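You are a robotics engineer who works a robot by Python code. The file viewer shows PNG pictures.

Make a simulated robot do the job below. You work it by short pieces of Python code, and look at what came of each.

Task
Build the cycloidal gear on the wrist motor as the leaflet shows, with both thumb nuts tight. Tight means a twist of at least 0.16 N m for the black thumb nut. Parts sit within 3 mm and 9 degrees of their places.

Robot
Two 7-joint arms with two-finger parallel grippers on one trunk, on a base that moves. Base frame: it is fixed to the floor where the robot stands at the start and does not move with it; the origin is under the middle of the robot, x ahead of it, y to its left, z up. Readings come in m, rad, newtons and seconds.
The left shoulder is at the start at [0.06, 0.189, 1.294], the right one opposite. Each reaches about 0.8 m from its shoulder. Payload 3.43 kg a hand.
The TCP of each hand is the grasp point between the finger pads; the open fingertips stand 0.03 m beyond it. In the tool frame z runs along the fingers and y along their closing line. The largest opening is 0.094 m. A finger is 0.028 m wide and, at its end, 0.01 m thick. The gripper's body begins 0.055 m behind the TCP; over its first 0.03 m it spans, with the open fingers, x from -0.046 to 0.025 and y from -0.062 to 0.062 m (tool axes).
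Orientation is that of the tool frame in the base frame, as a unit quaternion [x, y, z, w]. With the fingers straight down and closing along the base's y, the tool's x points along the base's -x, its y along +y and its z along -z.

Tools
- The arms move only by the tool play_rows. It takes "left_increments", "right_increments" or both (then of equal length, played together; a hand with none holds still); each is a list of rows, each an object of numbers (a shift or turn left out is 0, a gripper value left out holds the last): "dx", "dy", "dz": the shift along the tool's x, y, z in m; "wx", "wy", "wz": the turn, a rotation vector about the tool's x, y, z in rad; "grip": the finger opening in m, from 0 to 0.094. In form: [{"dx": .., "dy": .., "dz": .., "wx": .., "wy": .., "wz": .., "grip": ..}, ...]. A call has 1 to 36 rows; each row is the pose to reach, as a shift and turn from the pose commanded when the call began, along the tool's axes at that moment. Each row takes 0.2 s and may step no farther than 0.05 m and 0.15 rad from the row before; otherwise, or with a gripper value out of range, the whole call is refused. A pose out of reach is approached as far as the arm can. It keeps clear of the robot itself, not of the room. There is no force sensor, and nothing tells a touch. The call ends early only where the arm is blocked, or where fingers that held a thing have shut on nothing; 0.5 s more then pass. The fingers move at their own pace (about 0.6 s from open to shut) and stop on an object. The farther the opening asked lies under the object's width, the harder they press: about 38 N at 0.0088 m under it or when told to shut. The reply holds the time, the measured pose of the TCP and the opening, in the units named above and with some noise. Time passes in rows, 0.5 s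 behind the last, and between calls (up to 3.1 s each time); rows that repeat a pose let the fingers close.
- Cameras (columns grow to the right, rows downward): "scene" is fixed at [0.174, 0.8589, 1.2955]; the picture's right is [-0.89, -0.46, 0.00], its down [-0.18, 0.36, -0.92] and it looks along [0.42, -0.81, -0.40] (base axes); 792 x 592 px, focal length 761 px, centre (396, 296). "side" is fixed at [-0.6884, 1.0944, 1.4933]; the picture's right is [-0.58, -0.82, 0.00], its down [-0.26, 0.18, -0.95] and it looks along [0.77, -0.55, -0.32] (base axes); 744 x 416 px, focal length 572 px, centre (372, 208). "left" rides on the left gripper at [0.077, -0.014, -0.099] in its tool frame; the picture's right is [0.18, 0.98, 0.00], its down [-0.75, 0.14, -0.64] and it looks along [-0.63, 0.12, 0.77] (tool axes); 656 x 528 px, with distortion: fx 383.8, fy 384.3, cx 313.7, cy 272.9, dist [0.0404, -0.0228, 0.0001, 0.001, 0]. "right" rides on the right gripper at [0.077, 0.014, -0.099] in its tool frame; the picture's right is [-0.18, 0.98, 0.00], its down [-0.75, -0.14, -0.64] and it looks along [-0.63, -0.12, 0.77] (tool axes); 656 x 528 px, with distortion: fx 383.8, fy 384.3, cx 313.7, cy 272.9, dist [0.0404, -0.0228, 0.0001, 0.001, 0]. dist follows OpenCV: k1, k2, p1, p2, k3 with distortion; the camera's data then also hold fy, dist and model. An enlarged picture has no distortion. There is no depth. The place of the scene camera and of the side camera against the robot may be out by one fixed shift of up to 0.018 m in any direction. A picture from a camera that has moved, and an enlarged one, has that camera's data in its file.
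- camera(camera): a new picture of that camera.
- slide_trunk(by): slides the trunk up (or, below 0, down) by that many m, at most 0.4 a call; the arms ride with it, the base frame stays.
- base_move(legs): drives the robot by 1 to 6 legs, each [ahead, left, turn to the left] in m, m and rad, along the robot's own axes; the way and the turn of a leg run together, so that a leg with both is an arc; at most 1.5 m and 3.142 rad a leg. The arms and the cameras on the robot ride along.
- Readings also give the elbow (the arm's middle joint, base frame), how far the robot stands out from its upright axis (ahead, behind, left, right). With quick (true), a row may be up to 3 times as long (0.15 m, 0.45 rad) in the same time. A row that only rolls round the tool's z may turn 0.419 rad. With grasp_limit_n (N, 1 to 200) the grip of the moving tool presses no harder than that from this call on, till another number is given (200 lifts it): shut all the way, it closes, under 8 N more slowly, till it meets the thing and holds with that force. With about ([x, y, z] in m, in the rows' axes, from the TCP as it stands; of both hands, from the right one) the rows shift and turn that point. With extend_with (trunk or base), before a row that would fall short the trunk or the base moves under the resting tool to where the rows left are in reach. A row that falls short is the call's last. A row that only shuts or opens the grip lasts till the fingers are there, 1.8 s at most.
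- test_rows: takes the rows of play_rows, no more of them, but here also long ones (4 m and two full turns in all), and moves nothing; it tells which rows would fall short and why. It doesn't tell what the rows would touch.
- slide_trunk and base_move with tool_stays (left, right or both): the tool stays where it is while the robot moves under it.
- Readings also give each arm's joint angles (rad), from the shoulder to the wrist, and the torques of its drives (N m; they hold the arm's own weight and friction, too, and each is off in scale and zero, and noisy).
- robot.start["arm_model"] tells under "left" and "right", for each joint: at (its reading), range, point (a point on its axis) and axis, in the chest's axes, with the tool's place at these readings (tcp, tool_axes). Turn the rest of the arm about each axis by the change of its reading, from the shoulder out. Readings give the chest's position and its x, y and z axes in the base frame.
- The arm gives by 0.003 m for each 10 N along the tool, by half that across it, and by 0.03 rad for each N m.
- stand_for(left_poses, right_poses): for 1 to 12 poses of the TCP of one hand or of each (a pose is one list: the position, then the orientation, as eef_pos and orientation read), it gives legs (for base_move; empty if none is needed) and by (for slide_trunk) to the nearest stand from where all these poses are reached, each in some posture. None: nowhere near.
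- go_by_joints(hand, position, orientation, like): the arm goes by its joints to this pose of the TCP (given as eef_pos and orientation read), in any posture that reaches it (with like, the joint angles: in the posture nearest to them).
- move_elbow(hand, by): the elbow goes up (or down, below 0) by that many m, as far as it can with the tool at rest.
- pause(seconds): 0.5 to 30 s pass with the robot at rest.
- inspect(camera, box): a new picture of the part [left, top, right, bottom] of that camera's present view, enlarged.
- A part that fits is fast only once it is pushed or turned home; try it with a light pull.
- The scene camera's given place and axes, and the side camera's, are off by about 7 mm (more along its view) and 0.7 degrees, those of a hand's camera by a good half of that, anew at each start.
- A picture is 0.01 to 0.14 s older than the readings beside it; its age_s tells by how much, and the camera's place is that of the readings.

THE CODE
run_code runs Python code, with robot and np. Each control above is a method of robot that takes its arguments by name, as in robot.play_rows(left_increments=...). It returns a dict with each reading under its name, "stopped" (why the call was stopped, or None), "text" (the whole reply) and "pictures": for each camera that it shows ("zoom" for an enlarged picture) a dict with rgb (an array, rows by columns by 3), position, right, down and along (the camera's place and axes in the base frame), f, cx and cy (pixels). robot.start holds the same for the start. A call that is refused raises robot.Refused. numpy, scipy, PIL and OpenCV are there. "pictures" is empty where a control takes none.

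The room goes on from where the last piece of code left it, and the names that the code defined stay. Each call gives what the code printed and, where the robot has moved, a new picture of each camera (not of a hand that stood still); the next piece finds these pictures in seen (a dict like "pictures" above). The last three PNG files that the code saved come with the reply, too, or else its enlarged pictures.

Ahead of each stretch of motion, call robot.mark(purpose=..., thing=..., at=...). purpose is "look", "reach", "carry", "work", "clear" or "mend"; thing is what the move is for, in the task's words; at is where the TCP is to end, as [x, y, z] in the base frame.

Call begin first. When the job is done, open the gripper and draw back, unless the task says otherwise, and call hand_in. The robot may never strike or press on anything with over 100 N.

Request:
begin()

```text
The code runs in /workdir/runs/start0.
t: 0.0
left_eef_pos: [0.3808, 0.3891, 1.1057]
left_orientation: [0.0, 1.0, -0.001, -0.001]
left_gripper_width: 0.0937
left_joint angles: [0.555, 0.469, 0.304, 1.824, 0.0, 0.546, -0.555]
left_joint torques: [-0.54, -12.08, -8.16, -2.82, 0.09, 0.05, -0.3]
left_elbow: [0.2344, 0.2977, 1.5225]
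right_eef_pos: [0.2865, -0.011, 1.1971]
right_orientation: [-0.001, 1.0, 0.0, -0.001]
right_gripper_width: 0.0939
right_joint angles: [-0.663, 0.122, 0.138, 2.227, 0.0, 0.654, 0.663]
right_joint torques: [0.02, -8.22, -6.99, -3.93, -0.04, 0.01, -0.04]
right_elbow: [0.133, -0.1312, 1.5942]
trunk travel left (down, up): [-0.866, 0.124]
robot x, y, heading: [0.0006, 0.0007, 0.001]
stands out: [0.437, 0.23, 0.451, 0.28]
chest position: [0.0006, 0.0015, 1.2932]
chest axes: [[1.0, 0.0, -0.0011], [0.0, 1.0, -0.0011], [0.0011, 0.0011, 1.0]]
at 0 s; pictures: scene, right, left, side
```

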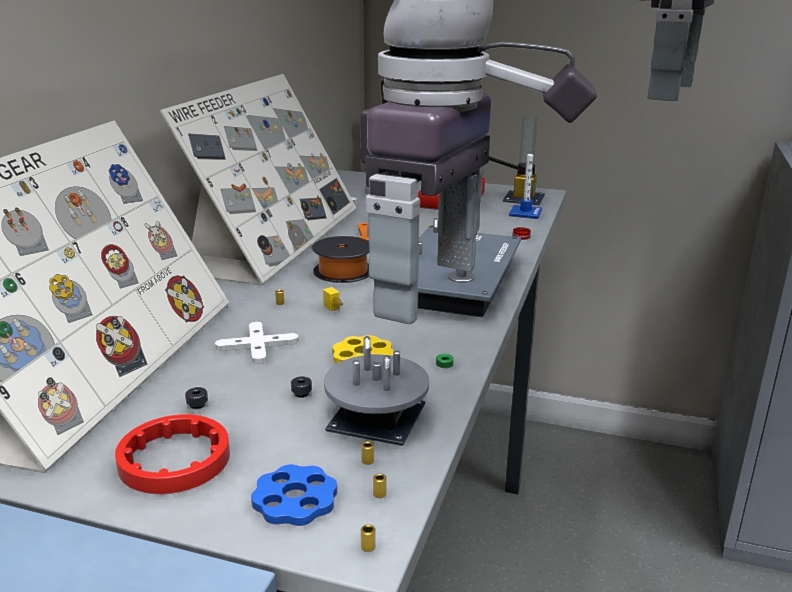

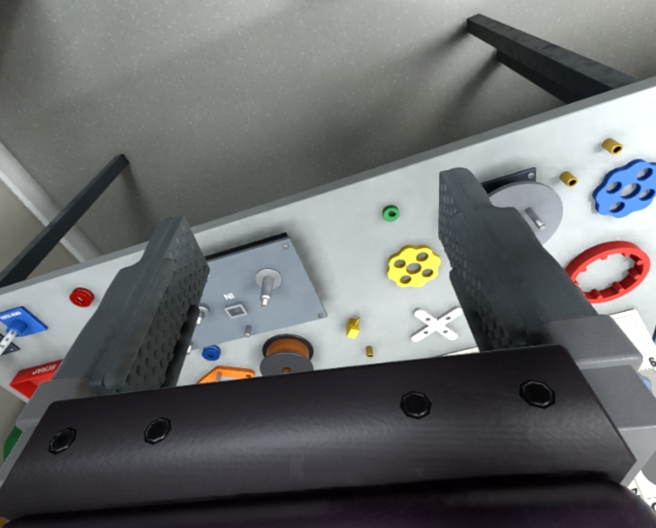

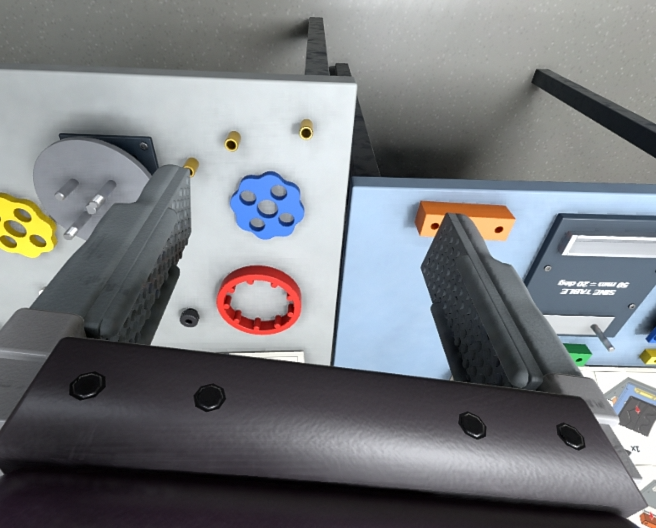

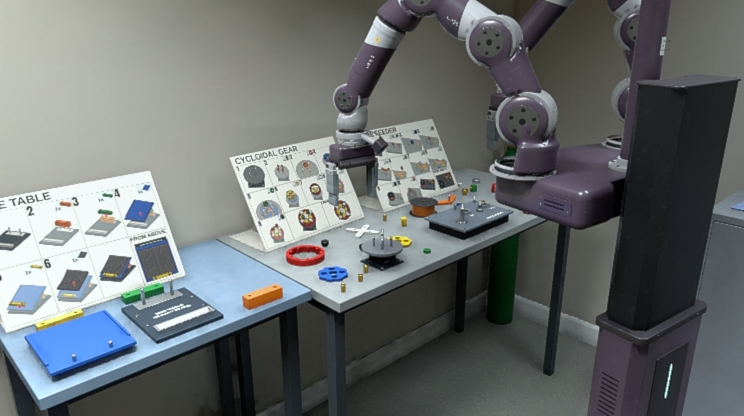

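```python
from PIL import Image
def sv(p,name): Image.fromarray(p['rgb']).save(name)
def zoom(cam,box,name):
    r=robot.inspect(camera=cam,box=box); p=r['pictures']['zoom']; sv(p,name); return p
a=zoom('scene',[0,110,240,290],'a.png')
b=zoom('scene',[0,260,240,470],'b.png')
c=zoom('side',[225,130,375,255],'c.png')
print(a['rgb'].shape,{k:v for k,v in a.items() if k!='rgb'})
print(robot.start.keys()); print(robot.start['arm_model'])
```

```text
(592, 792, 3) {'position': array([0.174 , 0.8589, 1.2955]), 'right': array([-0.8898, -0.4564,  0.    ]), 'down': array([-0.1831,  0.3571, -0.916 ]), 'along': array([ 0.418 , -0.815 , -0.4013]), 'f': 2504.0, 'cx': 1302.4, 'cy': 611.7, 'age_s': 0.119}
dict_keys(['stopped', 'text', 't', 'left_eef_pos', 'left_orientation', 'left_gripper_width', 'left_joint angles', 'left_joint torques', 'left_elbow', 'right_eef_pos', 'right_orientation', 'right_gripper_width', 'right_joint angles', 'right_joint torques', 'right_elbow', 'trunk travel left (down, up)', 'robot x, y, heading', 'stands out', 'chest position', 'chest axes', 'pictures', 'arm_model'])
{'left': {'at': [0.55519, 0.46914, 0.30351, 1.82317, -0.00017, 0.54576, -0.55501], 'range': [[-2.25147, 2.25147], [-0.31416, 2.70526], [-0.45379, 1.65806], [0.03491, 2.56563], [-2.86234, 2.86234], [-2.00713, 0.95993], [-3.00197, 3.00197]], 'point': [[0.0587, 0.1876, -0.0993], [0.0586, 0.1875, 0.0007], [0.1195, 0.2251, 0.1424], [0.2347, 0.2966, 0.232], [0.2981, 0.3359, 0.1762], [0.3794, 0.3864, 0.0191], [0.3794, 0.3865, -0.0509]], 'axis': [[-0.0011, -0.0011, 1.0], [-0.5271, 0.8498, 0.0003], [-0.5271, 0.8498, 0.0003], [-0.5271, 0.8498, 0.0003], [-0.442, -0.2745, 0.854], [-0.527, 0.8499, 0.0004], [-0.001, -0.0011, 1.0]], 'slides': [False, False, False, False, False, False, False], 'tcp': [0.3796,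 0.3866, -0.1859], 'tool_axes': [[-1.0, 0.0, -0.001], [0.0, 1.0, 0.0011], [0.001, 0.0011, -1.0]]}, 'right': {'at': [-0.66305, 0.12235, 0.13823, 2.22669, 0.0, 0.65432, 0.66323], 'range': [[-2.25147, 2.25147], [-0.31416, 2.70526], [-0.45379, 1.65806], [0.03491, 2.56563], [-2.86234, 2.86234], [-2.00713, 0.95993], [-3.00197, 3.00197]], 'point': [[0.0587, -0.1901, -0.0997], [0.0586, -0.1902, 0.0003], [0.0737, -0.1784, 0.1579], [0.1322, -0.1328, 0.3024], [0.1955, -0.0834, 0.255], [0.2838, -0.0143, 0.1092], [0.2839, -0.0142, 0.0392]], 'axis': [[0.0011, 0.0011, -1.0], [-0.6156, 0.7881, 0.0002], [-0.6156, 0.7881, 0.0002], [-0.6156, 0.7881, 0.0002], [0.4805, 0.3755, -0.7925], [-0.6156, 0.7881, 0.0001], [0.0011, 0.0011, -1.0]], 'slides': [False, False, False, False, False, False, False], 'tcp': [0.2841, -0.0141, -0.0958], 'tool_axes': [[-1.0, 0.0, -0.0011], [0.0, 1.0, 0.0011], [0.0011, 0.0011, -1.0]]}}
at 0 s; pictures: a.png, b.png, c.png
```

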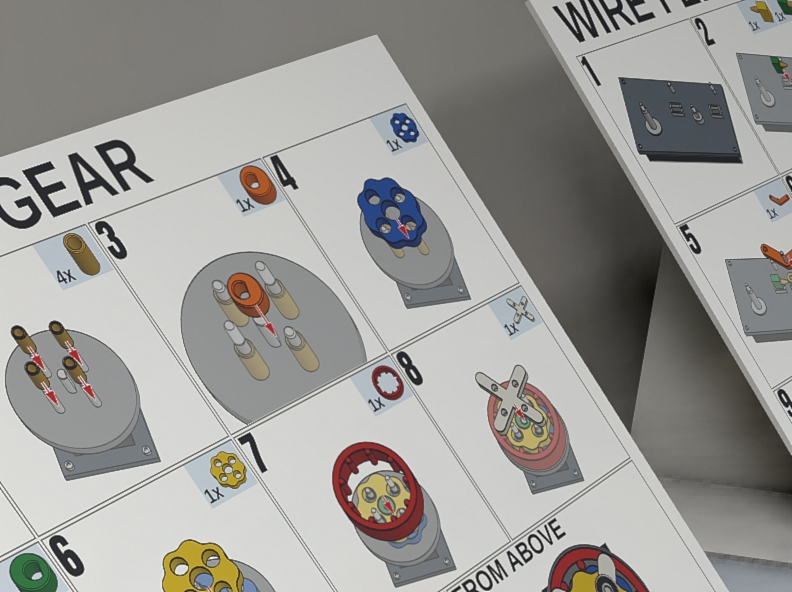

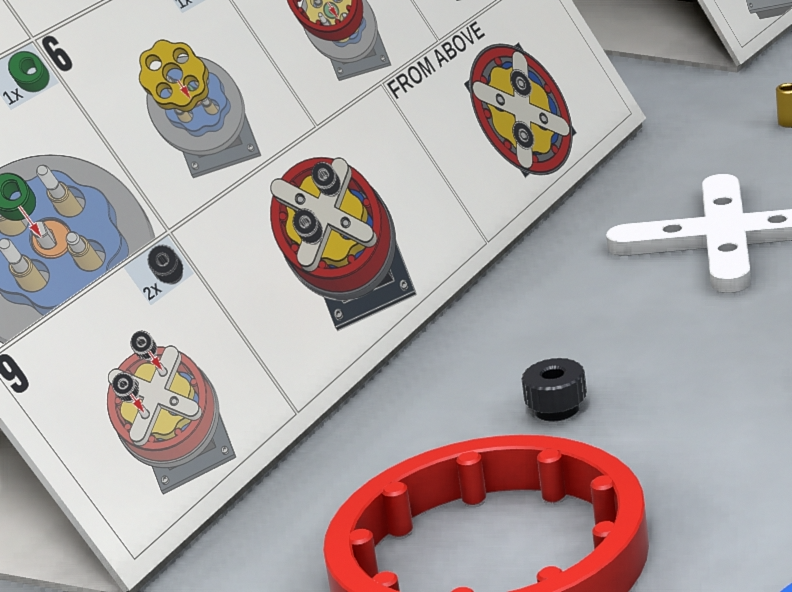

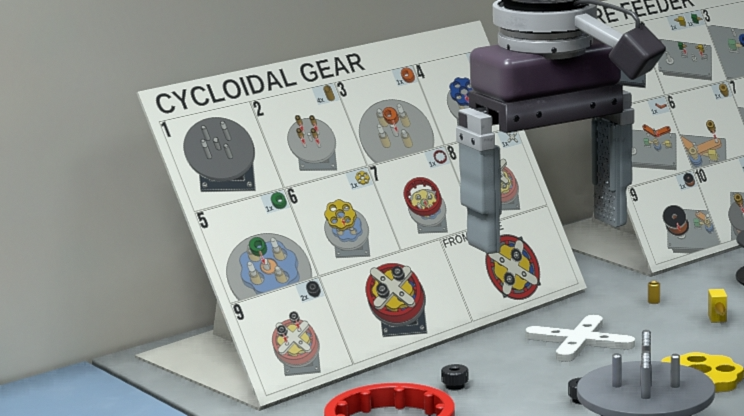

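```python
a=zoom('scene',[40,155,140,245],'a.png')
b=zoom('scene',[0,270,100,380],'b.png')
c=zoom('side',[235,155,335,225],'c.png')
```

```text
at 0 s; pictures: a.png, b.png, c.png
```

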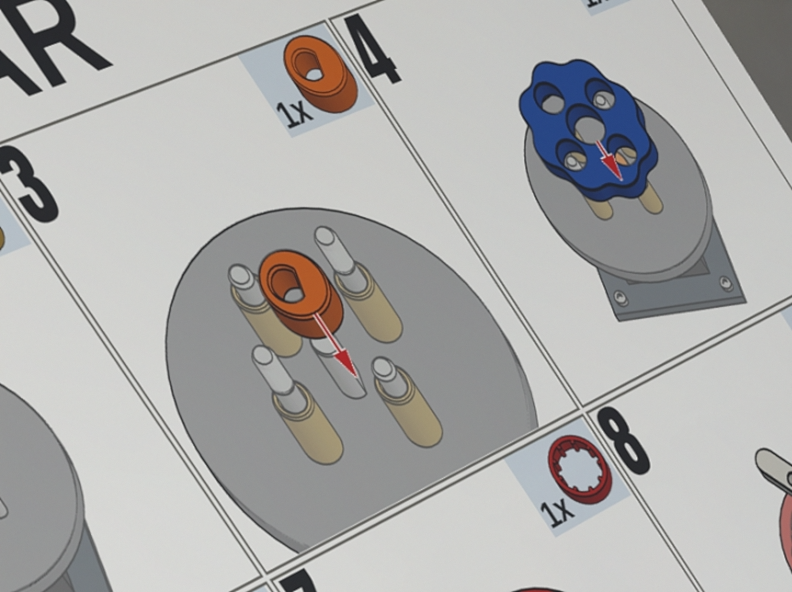

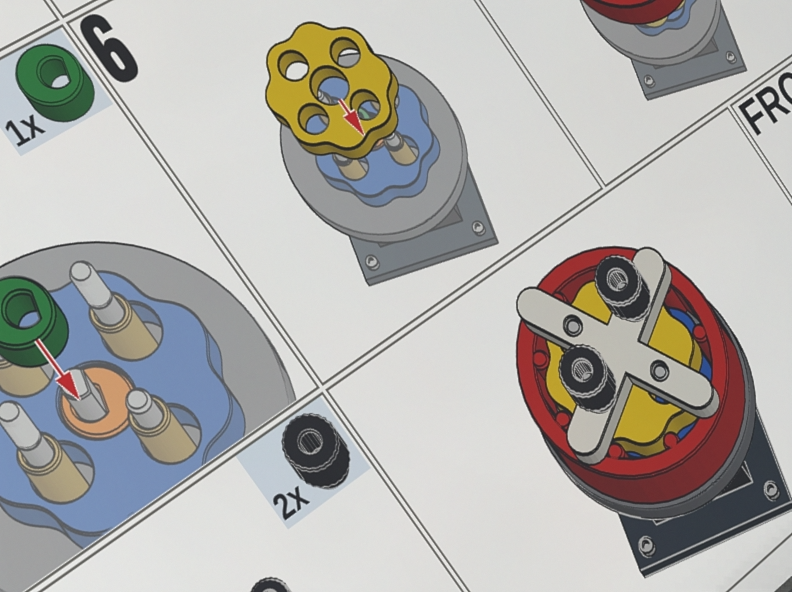

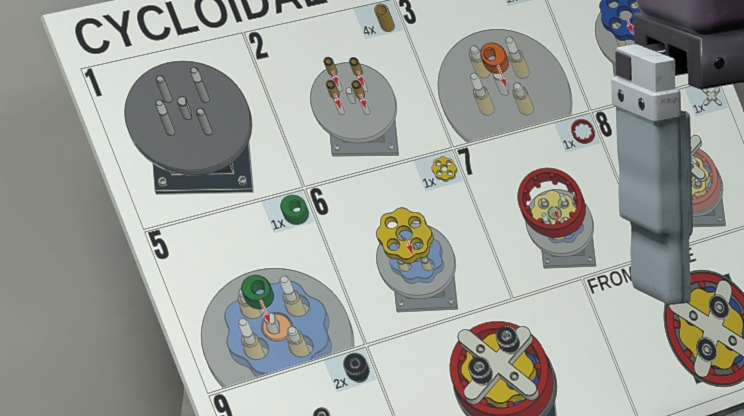

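```python
a=zoom('scene',[310,320,460,450],'a.png')
b=zoom('scene',[100,380,400,570],'b.png')
c=zoom('scene',[200,250,470,400],'c.png')
```

```text
at 0 s; pictures: a.png, b.png, c.png
```

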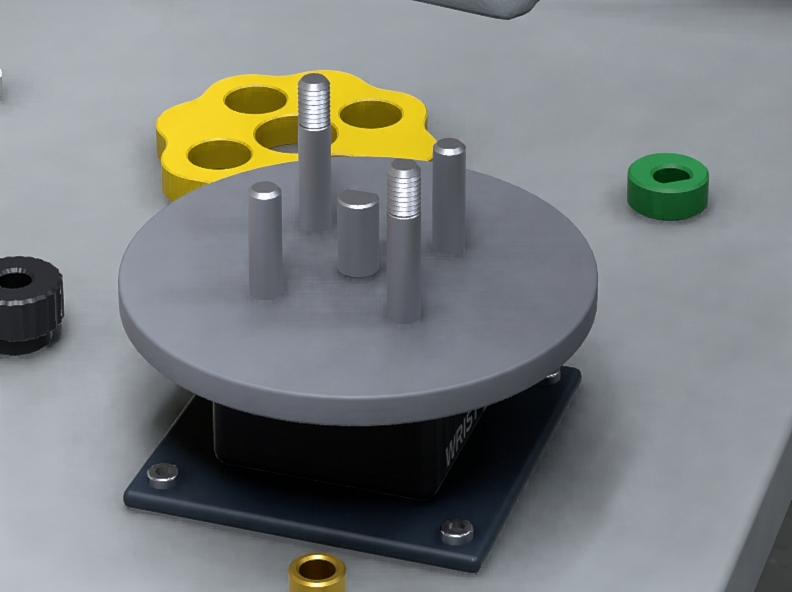

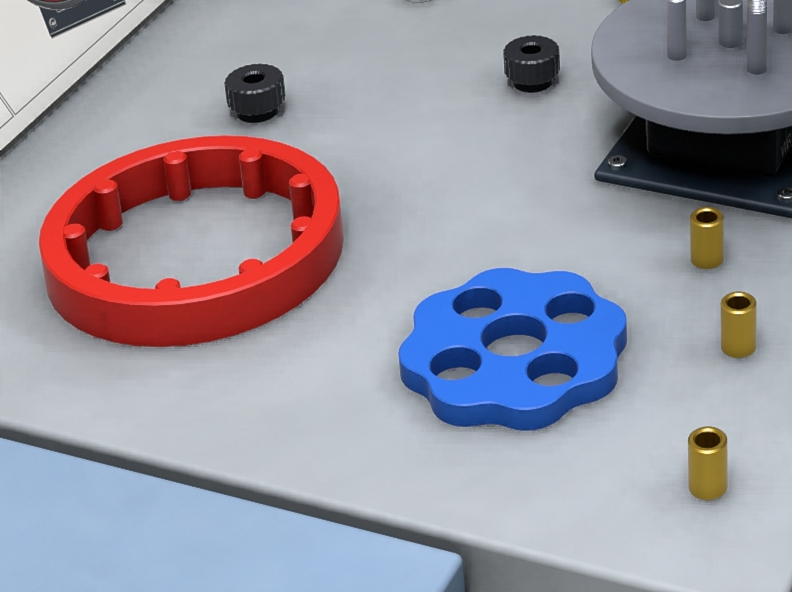

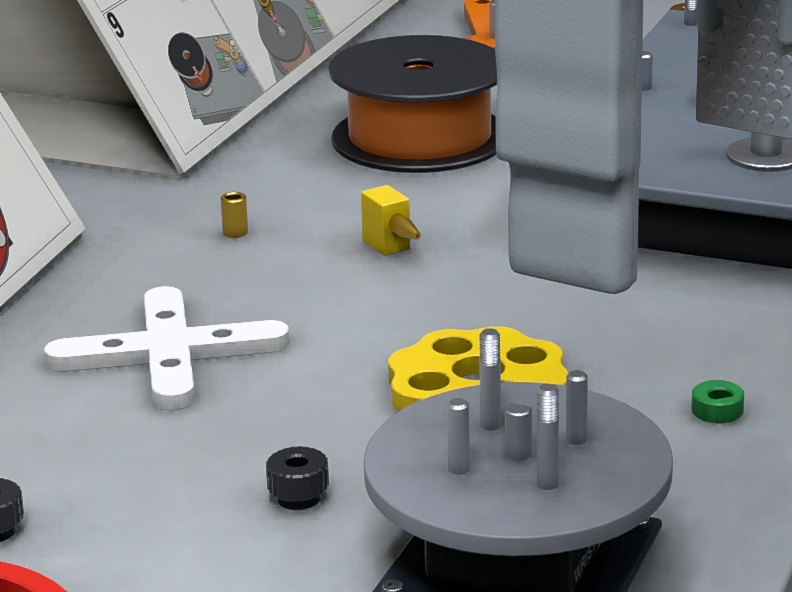

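```python
a=zoom('side',[270,190,450,300],'a.png')
b=zoom('right',[330,130,656,380],'b.png')
c=zoom('side',[400,160,540,260],'c.png')
```

```text
at 0 s; pictures: a.png, b.png, c.png
```

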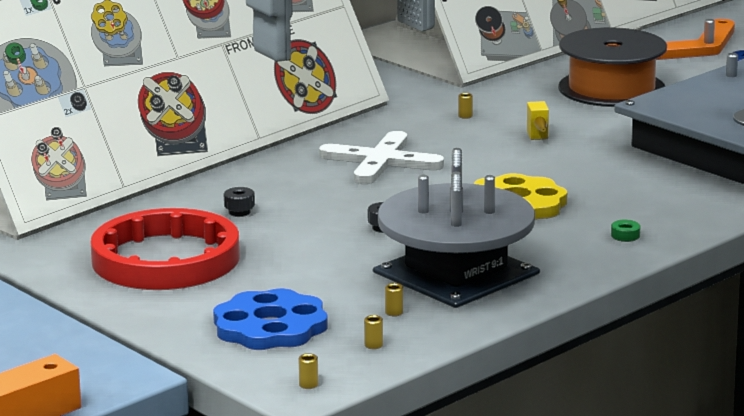

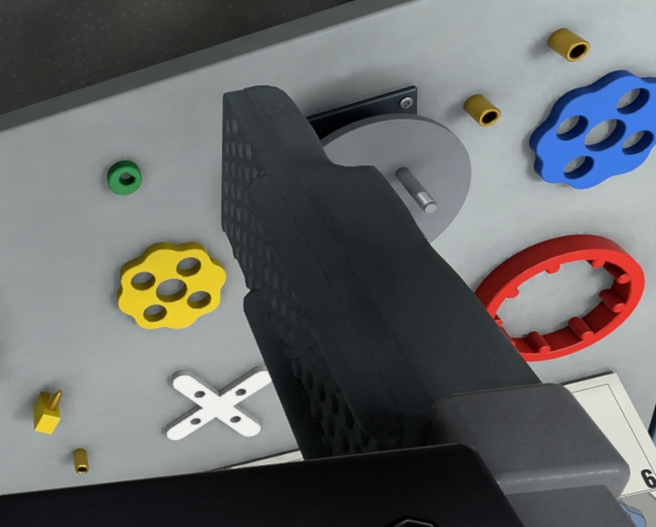

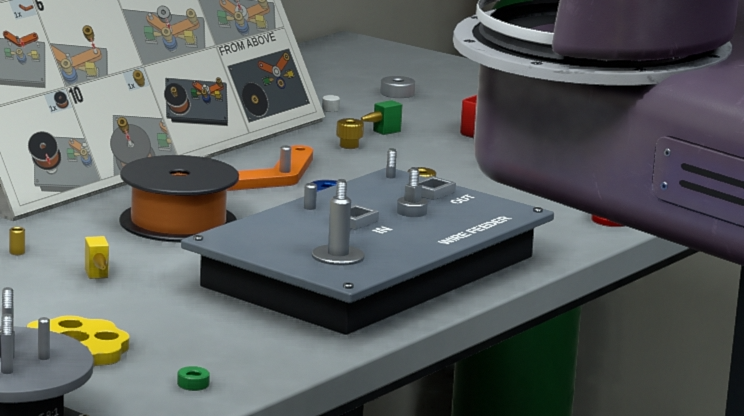

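```python
a=zoom('left',[0,100,220,320],'a.png')
b=zoom('left',[150,90,370,360],'b.png')
c=zoom('scene',[400,130,580,330],'c.png')
for k,p in robot.start['pictures'].items(): print(k,{kk:v for kk,v in p.items() if kk!='rgb'})
print({k:v for k,v in a.items() if k!='rgb'})
```

```text
scene {'position': array([0.174 , 0.8589, 1.2955]), 'right': array([-0.8898, -0.4564,  0.    ]), 'down': array([-0.1831,  0.3571, -0.916 ]), 'along': array([ 0.418 , -0.815 , -0.4013]), 'f': 761.4, 'cx': 396.0, 'cy': 296.0, 'age_s': 0.119}
right {'position': array([0.2109, 0.0028, 1.2959]), 'right': array([ 0.184 ,  0.9829, -0.0017]), 'down': array([ 0.7548, -0.1402,  0.6407]), 'along': array([ 0.6296, -0.1192, -0.7678]), 'f': 383.8, 'cx': 313.7, 'cy': 272.9, 'fy': 384.3, 'dist': array([ 0.0404, -0.0228,  0.0001,  0.001 ,  0.    ]), 'model': 'radial', 'age_s': 0.115}
left {'position': array([0.3054, 0.3741, 1.2055]), 'right': array([-0.1845,  0.9828, -0.0021]), 'down': array([0.7535, 0.1429, 0.6417]), 'along': array([ 0.6309,  0.1168, -0.767 ]), 'f': 383.8, 'cx': 313.7, 'cy': 272.9, 'fy': 384.3, 'dist': array([ 0.0404, -0.0228,  0.0001,  0.001 ,  0.    ]), 'model': 'radial', 'age_s': 0.118}
side {'position': array([-0.6884,  1.0944,  1.4933]), 'right': array([-0.5763, -0.8172,  0.    ]), 'down': array([-0.2611,  0.1841, -0.9476]), 'along': array([ 0.7744, -0.5461, -0.3195]), 'f': 571.5, 'cx': 372.0, 'cy': 208.0, 'age_s': 0.1}
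{'position': array([0.3054, 0.3741, 1.2055]), 'right': array([-0.1845,  0.9828, -0.0021]), 'down': array([0.7535, 0.1429, 0.6417]), 'along': array([ 0.6309,  0.1168, -0.767 ]), 'f': 927.6, 'cx': 814.0, 'cy': 413.8, 'age_s': 0.118}
at 0 s; pictures: a.png, b.png, c.png
```

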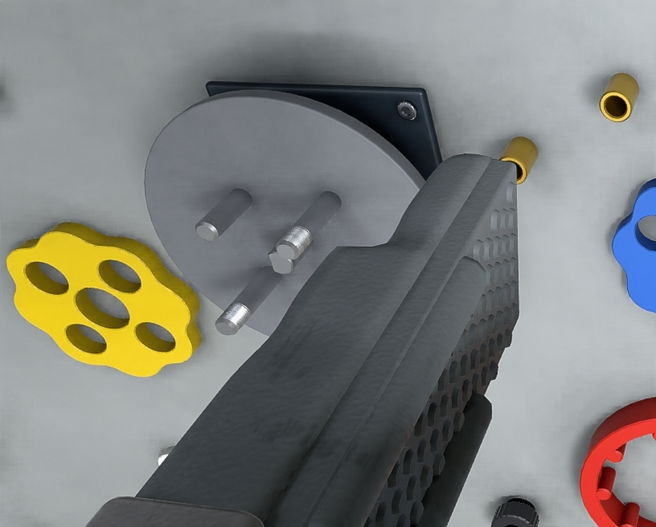

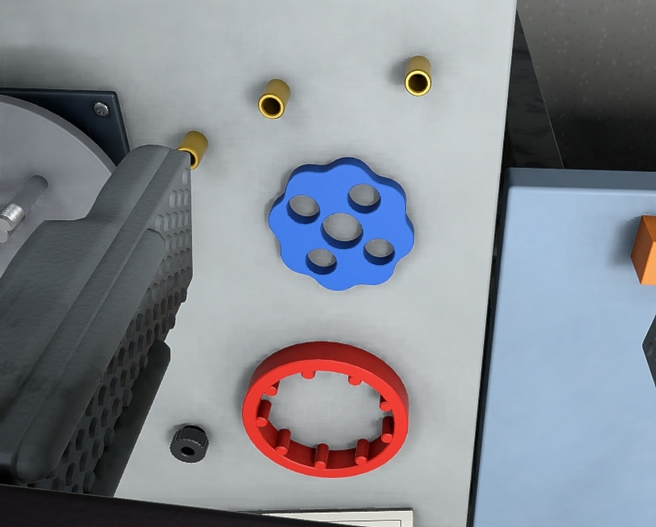

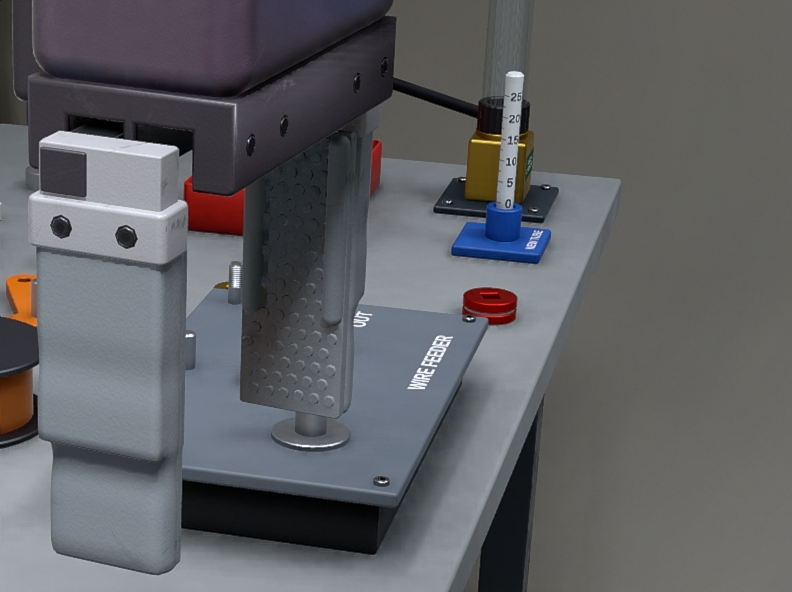

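```python
import cv2
from scipy.spatial.transform import Rotation as Rot
from scipy.optimize import least_squares
np.set_printoptions(precision=4,suppress=True,linewidth=160)
def Rc(p): return np.array([p['right'],p['down'],p['along']]).T
def ray(p,u,v):
    if 'dist' in p:
        K=np.array([[p['f'],0,p['cx']],[0,p['fy'],p['cy']],[0,0,1]])
        x,y=cv2.undistortPoints(np.array([[[u,v]]],float),K,np.array(p['dist']))[0,0]
    else: x,y=(u-p['cx'])/p['f'],(v-p['cy'])/p.get('fy',p['f'])
    d=Rc(p)@np.array([x,y,1.]); return np.array(p['position']),d/np.linalg.norm(d)
def proj(p,X):
    X=np.atleast_2d(X); q=(X-p['position'])@Rc(p); x=q[:,0]/q[:,2]; y=q[:,1]/q[:,2]
    if 'dist' in p:
        k1,k2,p1,p2,k3=p['dist']; r2=x*x+y*y; s=1+k1*r2+k2*r2*r2+k3*r2**3
        x,y=x*s+2*p1*x*y+p2*(r2+2*x*x),y*s+p1*(r2+2*y*y)+2*p2*x*y
    return np.stack([p['f']*x+p['cx'],p.get('fy',p['f'])*y+p['cy']],1)
def onz(p,u,v,z):
    o,d=ray(p,u,v); return o+d*(z-o[2])/d[2]
def tri(obs):
    A=np.zeros((3,3));b=np.zeros(3);rs=[ray(*o) for o in obs]
    for o,d in rs:
        M=np.eye(3)-np.outer(d,d);A+=M;b+=M@o
    X=np.linalg.solve(A,b); return X,[round(float(np.linalg.norm(np.cross(X-o,d))),4) for o,d in rs]
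S0=robot.start['pictures']
sA=zoom('scene',[310,320,460,450],'a.png'); sB=zoom('scene',[100,380,400,570],'a.png'); sC=zoom('scene',[200,250,470,400],'a.png')
dA=zoom('side',[270,190,450,300],'a.png'); rB=zoom('right',[330,130,656,380],'a.png')
lA=zoom('left',[0,100,220,320],'a.png'); lB=zoom('left',[150,90,370,360],'a.png')
print('bush1',tri([(sB,708,437),(lB,418,82),(dA,308,357)]))
print('bush2',tri([(sB,739,301),(lB,272,105),(dA,373,318),(rB,578,51)]))
print('bush3',tri([(sB,707,216),(dA,394,287),(rB,489,117)]))
print('bush4',tri([(sC,234,197),(dA,465,95),(rB,82,468)]))
print('blue',tri([(sB,514,335),(lB,342,231),(dA,271,312),(rB,605,135)]))
print('green',tri([(sA,668,173),(dA,626,225),(rB,124,180)]))
print('nut1',tri([(sB,254,77),(lB,188,450),(dA,239,192)]))
print('pinA',tri([(sA,449,146),(lA,206,231),(dA,489,178)]))
print('studfar',tri([(sA,314,78),(lA,226,326),(dA,457,150)]))
print('studnear',tri([(sA,404,165),(lA,287,250),(dA,457,174)]))
print('pinB',tri([(sA,265,188),(rB,431,208),(dA,423,177)]))
```

```text
bush1 (array([0.4396, 0.3913, 0.8368]), [0.0025, 0.0012, 0.0023])
bush2 (array([0.4624, 0.3238, 0.8396]), [0.0038, 0.002, 0.0025, 0.0018])
bush3 (array([0.4986, 0.2826, 0.8393]), [0.0036, 0.0038, 0.0013])
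bush4 (array([ 0.8056, -0.0034,  0.8405]), [0.0069, 0.0074, 0.0039])
blue (array([0.5331, 0.3657, 0.8286]), [0.0045, 0.0024, 0.0032, 0.0024])
green (array([0.5105, 0.0538, 0.8281]), [0.0051, 0.0058, 0.0025])
nut1 (array([0.7355, 0.2726, 0.8319]), [0.0037, 0.0026, 0.0043])
pinA (array([0.5195, 0.1784, 0.8929]), [0.0026, 0.0022, 0.0026])
studfar (array([0.5542, 0.1837, 0.9056]), [0.0028, 0.0027, 0.0031])
studnear (array([0.5132, 0.2137, 0.906 ]), [0.0027, 0.0022, 0.0031])
pinB (array([0.5323, 0.2317, 0.8988]), [0.0108, 0.0123, 0.0054])
at 0 s; pictures: a.png
```

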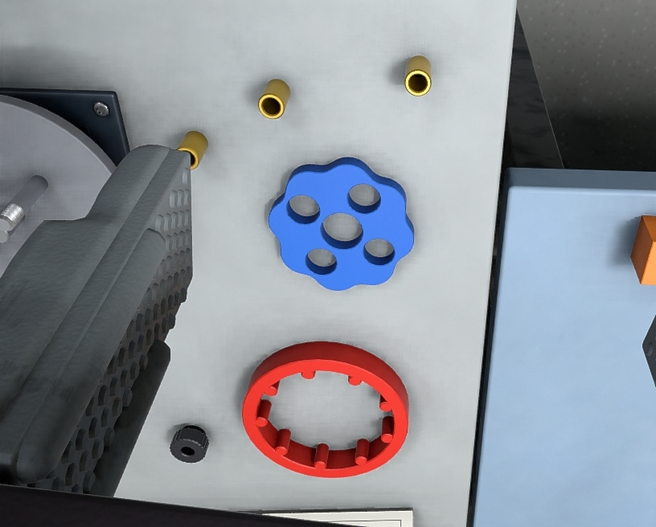

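```python
for i in range(3):
    r=robot.camera(camera='left'); print({k:v for k,v in r.items() if k not in('pictures',)}); print(r['pictures']['left']['position'])
print(robot.start['left_eef_pos'],robot.start['left_orientation'])
a=zoom('scene',[345,330,411,396],'a.png')
b=zoom('left',[50,165,130,245],'b.png')
c=zoom('right',[365,190,417,235],'c.png')
print(a['f'],b['f'],c['f'])
import os,sys; print(os.cpu_count(), sys.version)
```

```text
{'stopped': None, 'text': 'taken', 'taken': ''}
[0.3054 0.3741 1.2055]
{'stopped': None, 'text': 'taken', 'taken': ''}
[0.3054 0.3741 1.2055]
{'stopped': None, 'text': 'taken', 'taken': ''}
[0.3054 0.3741 1.2055]
[0.3808, 0.3891, 1.1057] [0.0, 1.0, -0.001, -0.001]
6829.2 2554.7 4518.0
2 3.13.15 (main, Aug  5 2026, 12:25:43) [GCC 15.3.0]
at 0 s; pictures: a.png, b.png, c.png
```

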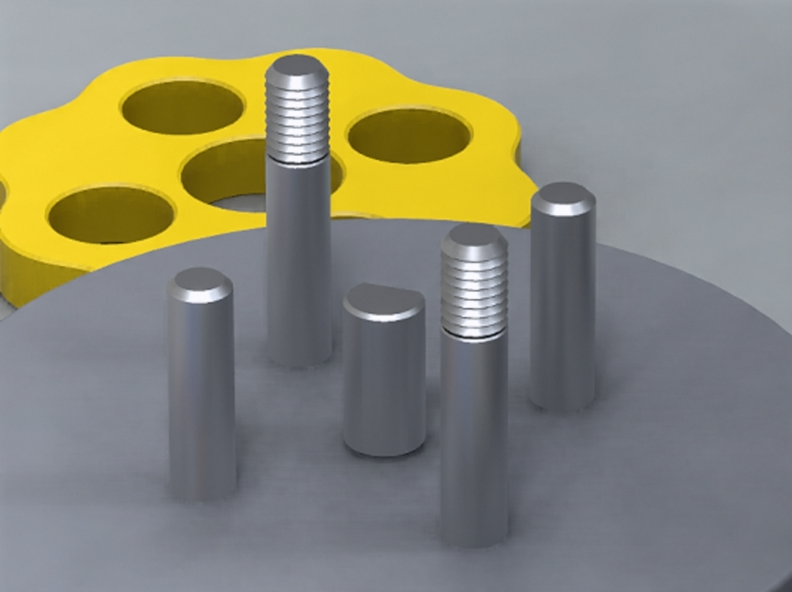

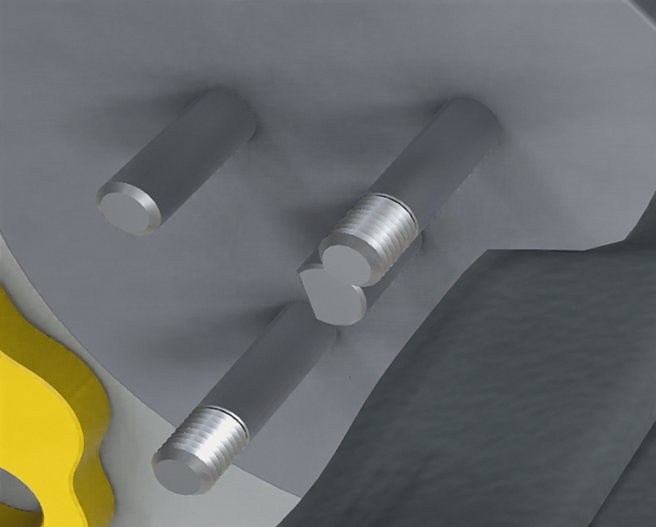

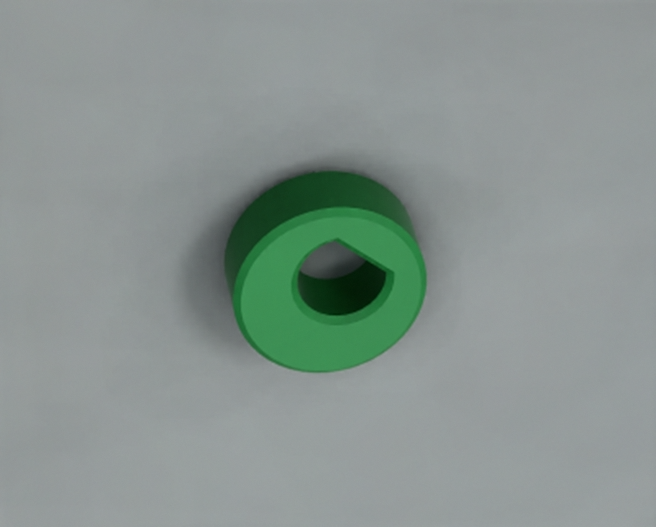

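```python
from PIL import ImageDraw
import pickle
BASE={k:S0[k] for k in S0}
CORR={k:np.zeros(6) for k in S0}   # camera-frame shift, rotvec
def fix(p,c=None):
    c=CORR[p['cam']] if c is None else c
    q=dict(p); R=Rc(p); U,_,Vt=np.linalg.svd(R); R=U@Vt
    q['position']=np.array(p['position'])+R@c[:3]; R2=R@Rot.from_rotvec(c[3:]).as_matrix()
    q['right'],q['down'],q['along']=R2.T; return q
for k in BASE: BASE[k]['cam']=k
def refresh(cam):
    p=robot.camera(camera=cam)['pictures'][cam]; p['cam']=cam; BASE[cam]=p; return p
def look(cam,X,size):
    b=fix(BASE[cam]); H,W=b['rgb'].shape[:2]; X=np.array(X,float)
    u,v=proj(b,X)[0]; d=(X-b['position'])@b['along']; h=size/d*b['f']/2; h=max(h,H/14); w=h*W/H
    box=[u-w,v-h,u+w,v+h]
    box=[int(round(max(0,box[0]))),int(round(max(0,box[1]))),int(round(min(W,box[2]))),int(round(min(H,box[3])))]
    p=robot.inspect(camera=cam,box=box)['pictures']['zoom']; p['cam']=cam; return p
def rect(p,c,half,n=500):
    # top view, up = +x, left = +y
    g=(np.arange(n)+.5)/n*2*half-half
    yy,xx=np.meshgrid(-g,-g)
    P=np.stack([c[0]+xx.ravel(),c[1]+yy.ravel(),np.full(n*n,c[2])],1)
    uv=proj(p,P).astype(np.float32)-0.5
    return cv2.remap(p['rgb'],uv[:,0].reshape(n,n),uv[:,1].reshape(n,n),cv2.INTER_CUBIC)
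def mont(ims,name,cols=3,h=None):
    ims=[i['rgb'] if isinstance(i,dict) else i for i in ims]
    if h: ims=[cv2.resize(i,(int(i.shape[1]*h/i.shape[0]),h),interpolation=cv2.INTER_AREA) for i in ims]
    H=max(i.shape[0] for i in ims);W=max(i.shape[1] for i in ims); rows=(len(ims)+cols-1)//cols
    M=np.zeros((H*rows,W*cols,3),np.uint8)
    for k,i in enumerate(ims): M[k//cols*H:k//cols*H+i.shape[0],k%cols*W:k%cols*W+i.shape[1]]=i
    Image.fromarray(M).save(name)
print('ring',tri([(sB,191,217),(lB,326,418),(dA,165,236)]))
print('yellow',tri([(sA,296,134),(lA,102,308),(rB,171,291)]))
print('cross',tri([(sC,167,338),(dA,381,152),(rB,219,407)]))
print('nut2',onz(sC,297,461,0.832))
P0=dict(b1=[0.4396,0.3913,0.838],b2=[0.4624,0.3238,0.838],b3=[0.4986,0.2826,0.838],b4=[0.8056,-0.0034,0.838],blue=[0.5331,0.3657,0.828],green=[0.5105,0.0538,0.828],nut1=[0.7355,0.2726,0.832],
 ring=tri([(sB,191,217),(lB,326,418),(dA,165,236)])[0],yellow=tri([(sA,296,134),(lA,102,308),(rB,171,291)])[0],cross=tri([(sC,167,338),(dA,381,152),(rB,219,407)])[0],nut2=onz(sC,297,461,0.832),motor=[0.534,0.198,0.885],plate=[0.534,0.198,0.86])
SZ=dict(b1=.04,b2=.04,b3=.04,b4=.04,blue=.1,green=.04,nut1=.04,ring=.14,yellow=.1,cross=.13,nut2=.04,motor=.08,plate=.14)
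Z0={}
for k in P0:
    for cam in BASE:
        try: Z0[k,cam]=look(cam,P0[k],SZ[k])
        except Exception as e: print(k,cam,str(e)[:60])
mont([rect(Z0['blue','left'],P0['blue'],.06),rect(Z0['ring','left'],P0['ring'],.06),rect(Z0['yellow','left'],P0['yellow'],.06),
      rect(Z0['blue','scene'],P0['blue'],.06),rect(Z0['ring','scene'],P0['ring'],.06),rect(Z0['yellow','right'],P0['yellow'],.06)],'a.png')
```

```text
ring (array([0.684 , 0.3687, 0.8336]), [0.0043, 0.0033, 0.0045])
yellow (array([0.6158, 0.0841, 0.8284]), [0.004, 0.0042, 0.0019])
cross (array([0.7565, 0.1221, 0.8284]), [0.0063, 0.0069, 0.0027])
nut2 [0.6415 0.1982 0.832 ]
at 0 s; pictures: a.png
```

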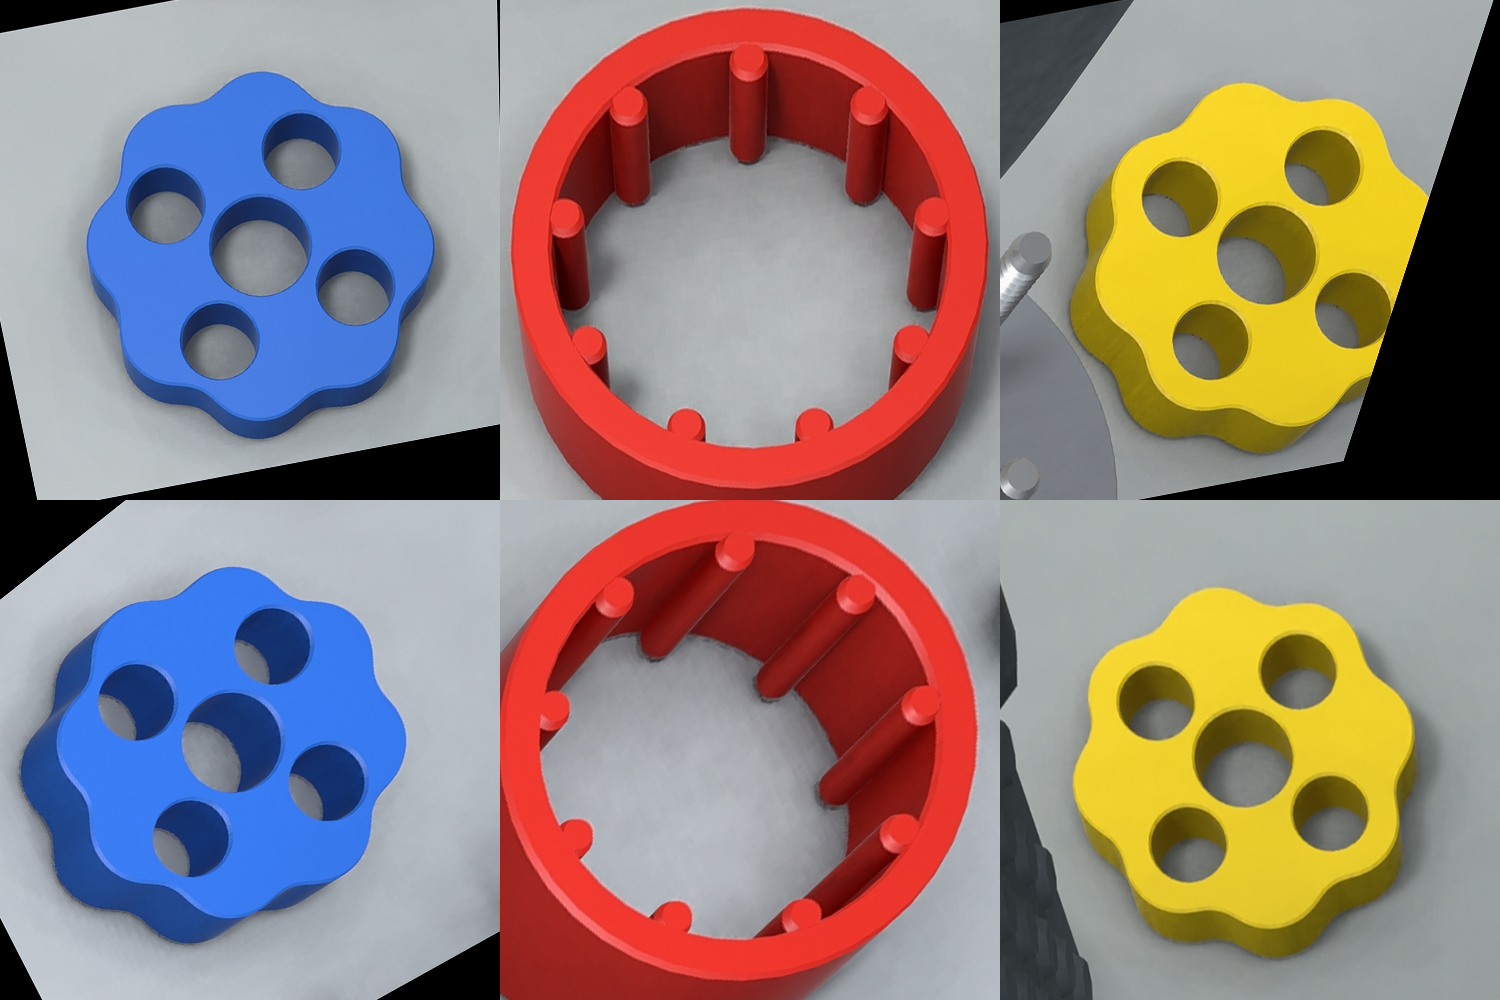

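```python
T0=np.array([0.3808,0.3891,1.1057])
F0={}
F0['Lm']=look('left',T0+[0,-0.047,-0.018],0.05); F0['Lp']=look('left',T0+[0,0.047,-0.018],0.05)
F0['Sm']=look('scene',T0+[0,-0.047,-0.01],0.065); F0['Sp']=look('scene',T0+[0,0.052,-0.01],0.065)
F0['D']=look('side',T0+[0,0,0.02],0.13); F0['S']=look('scene',T0+[0,0,0.05],0.22)
mont([F0['Lm'],F0['Lp']],'a.png',2); mont([F0['Sm'],F0['Sp']],'b.png',2); mont([F0['D'],F0['S']],'c.png',2)
```

```text
at 0 s; pictures: a.png, b.png, c.png
```

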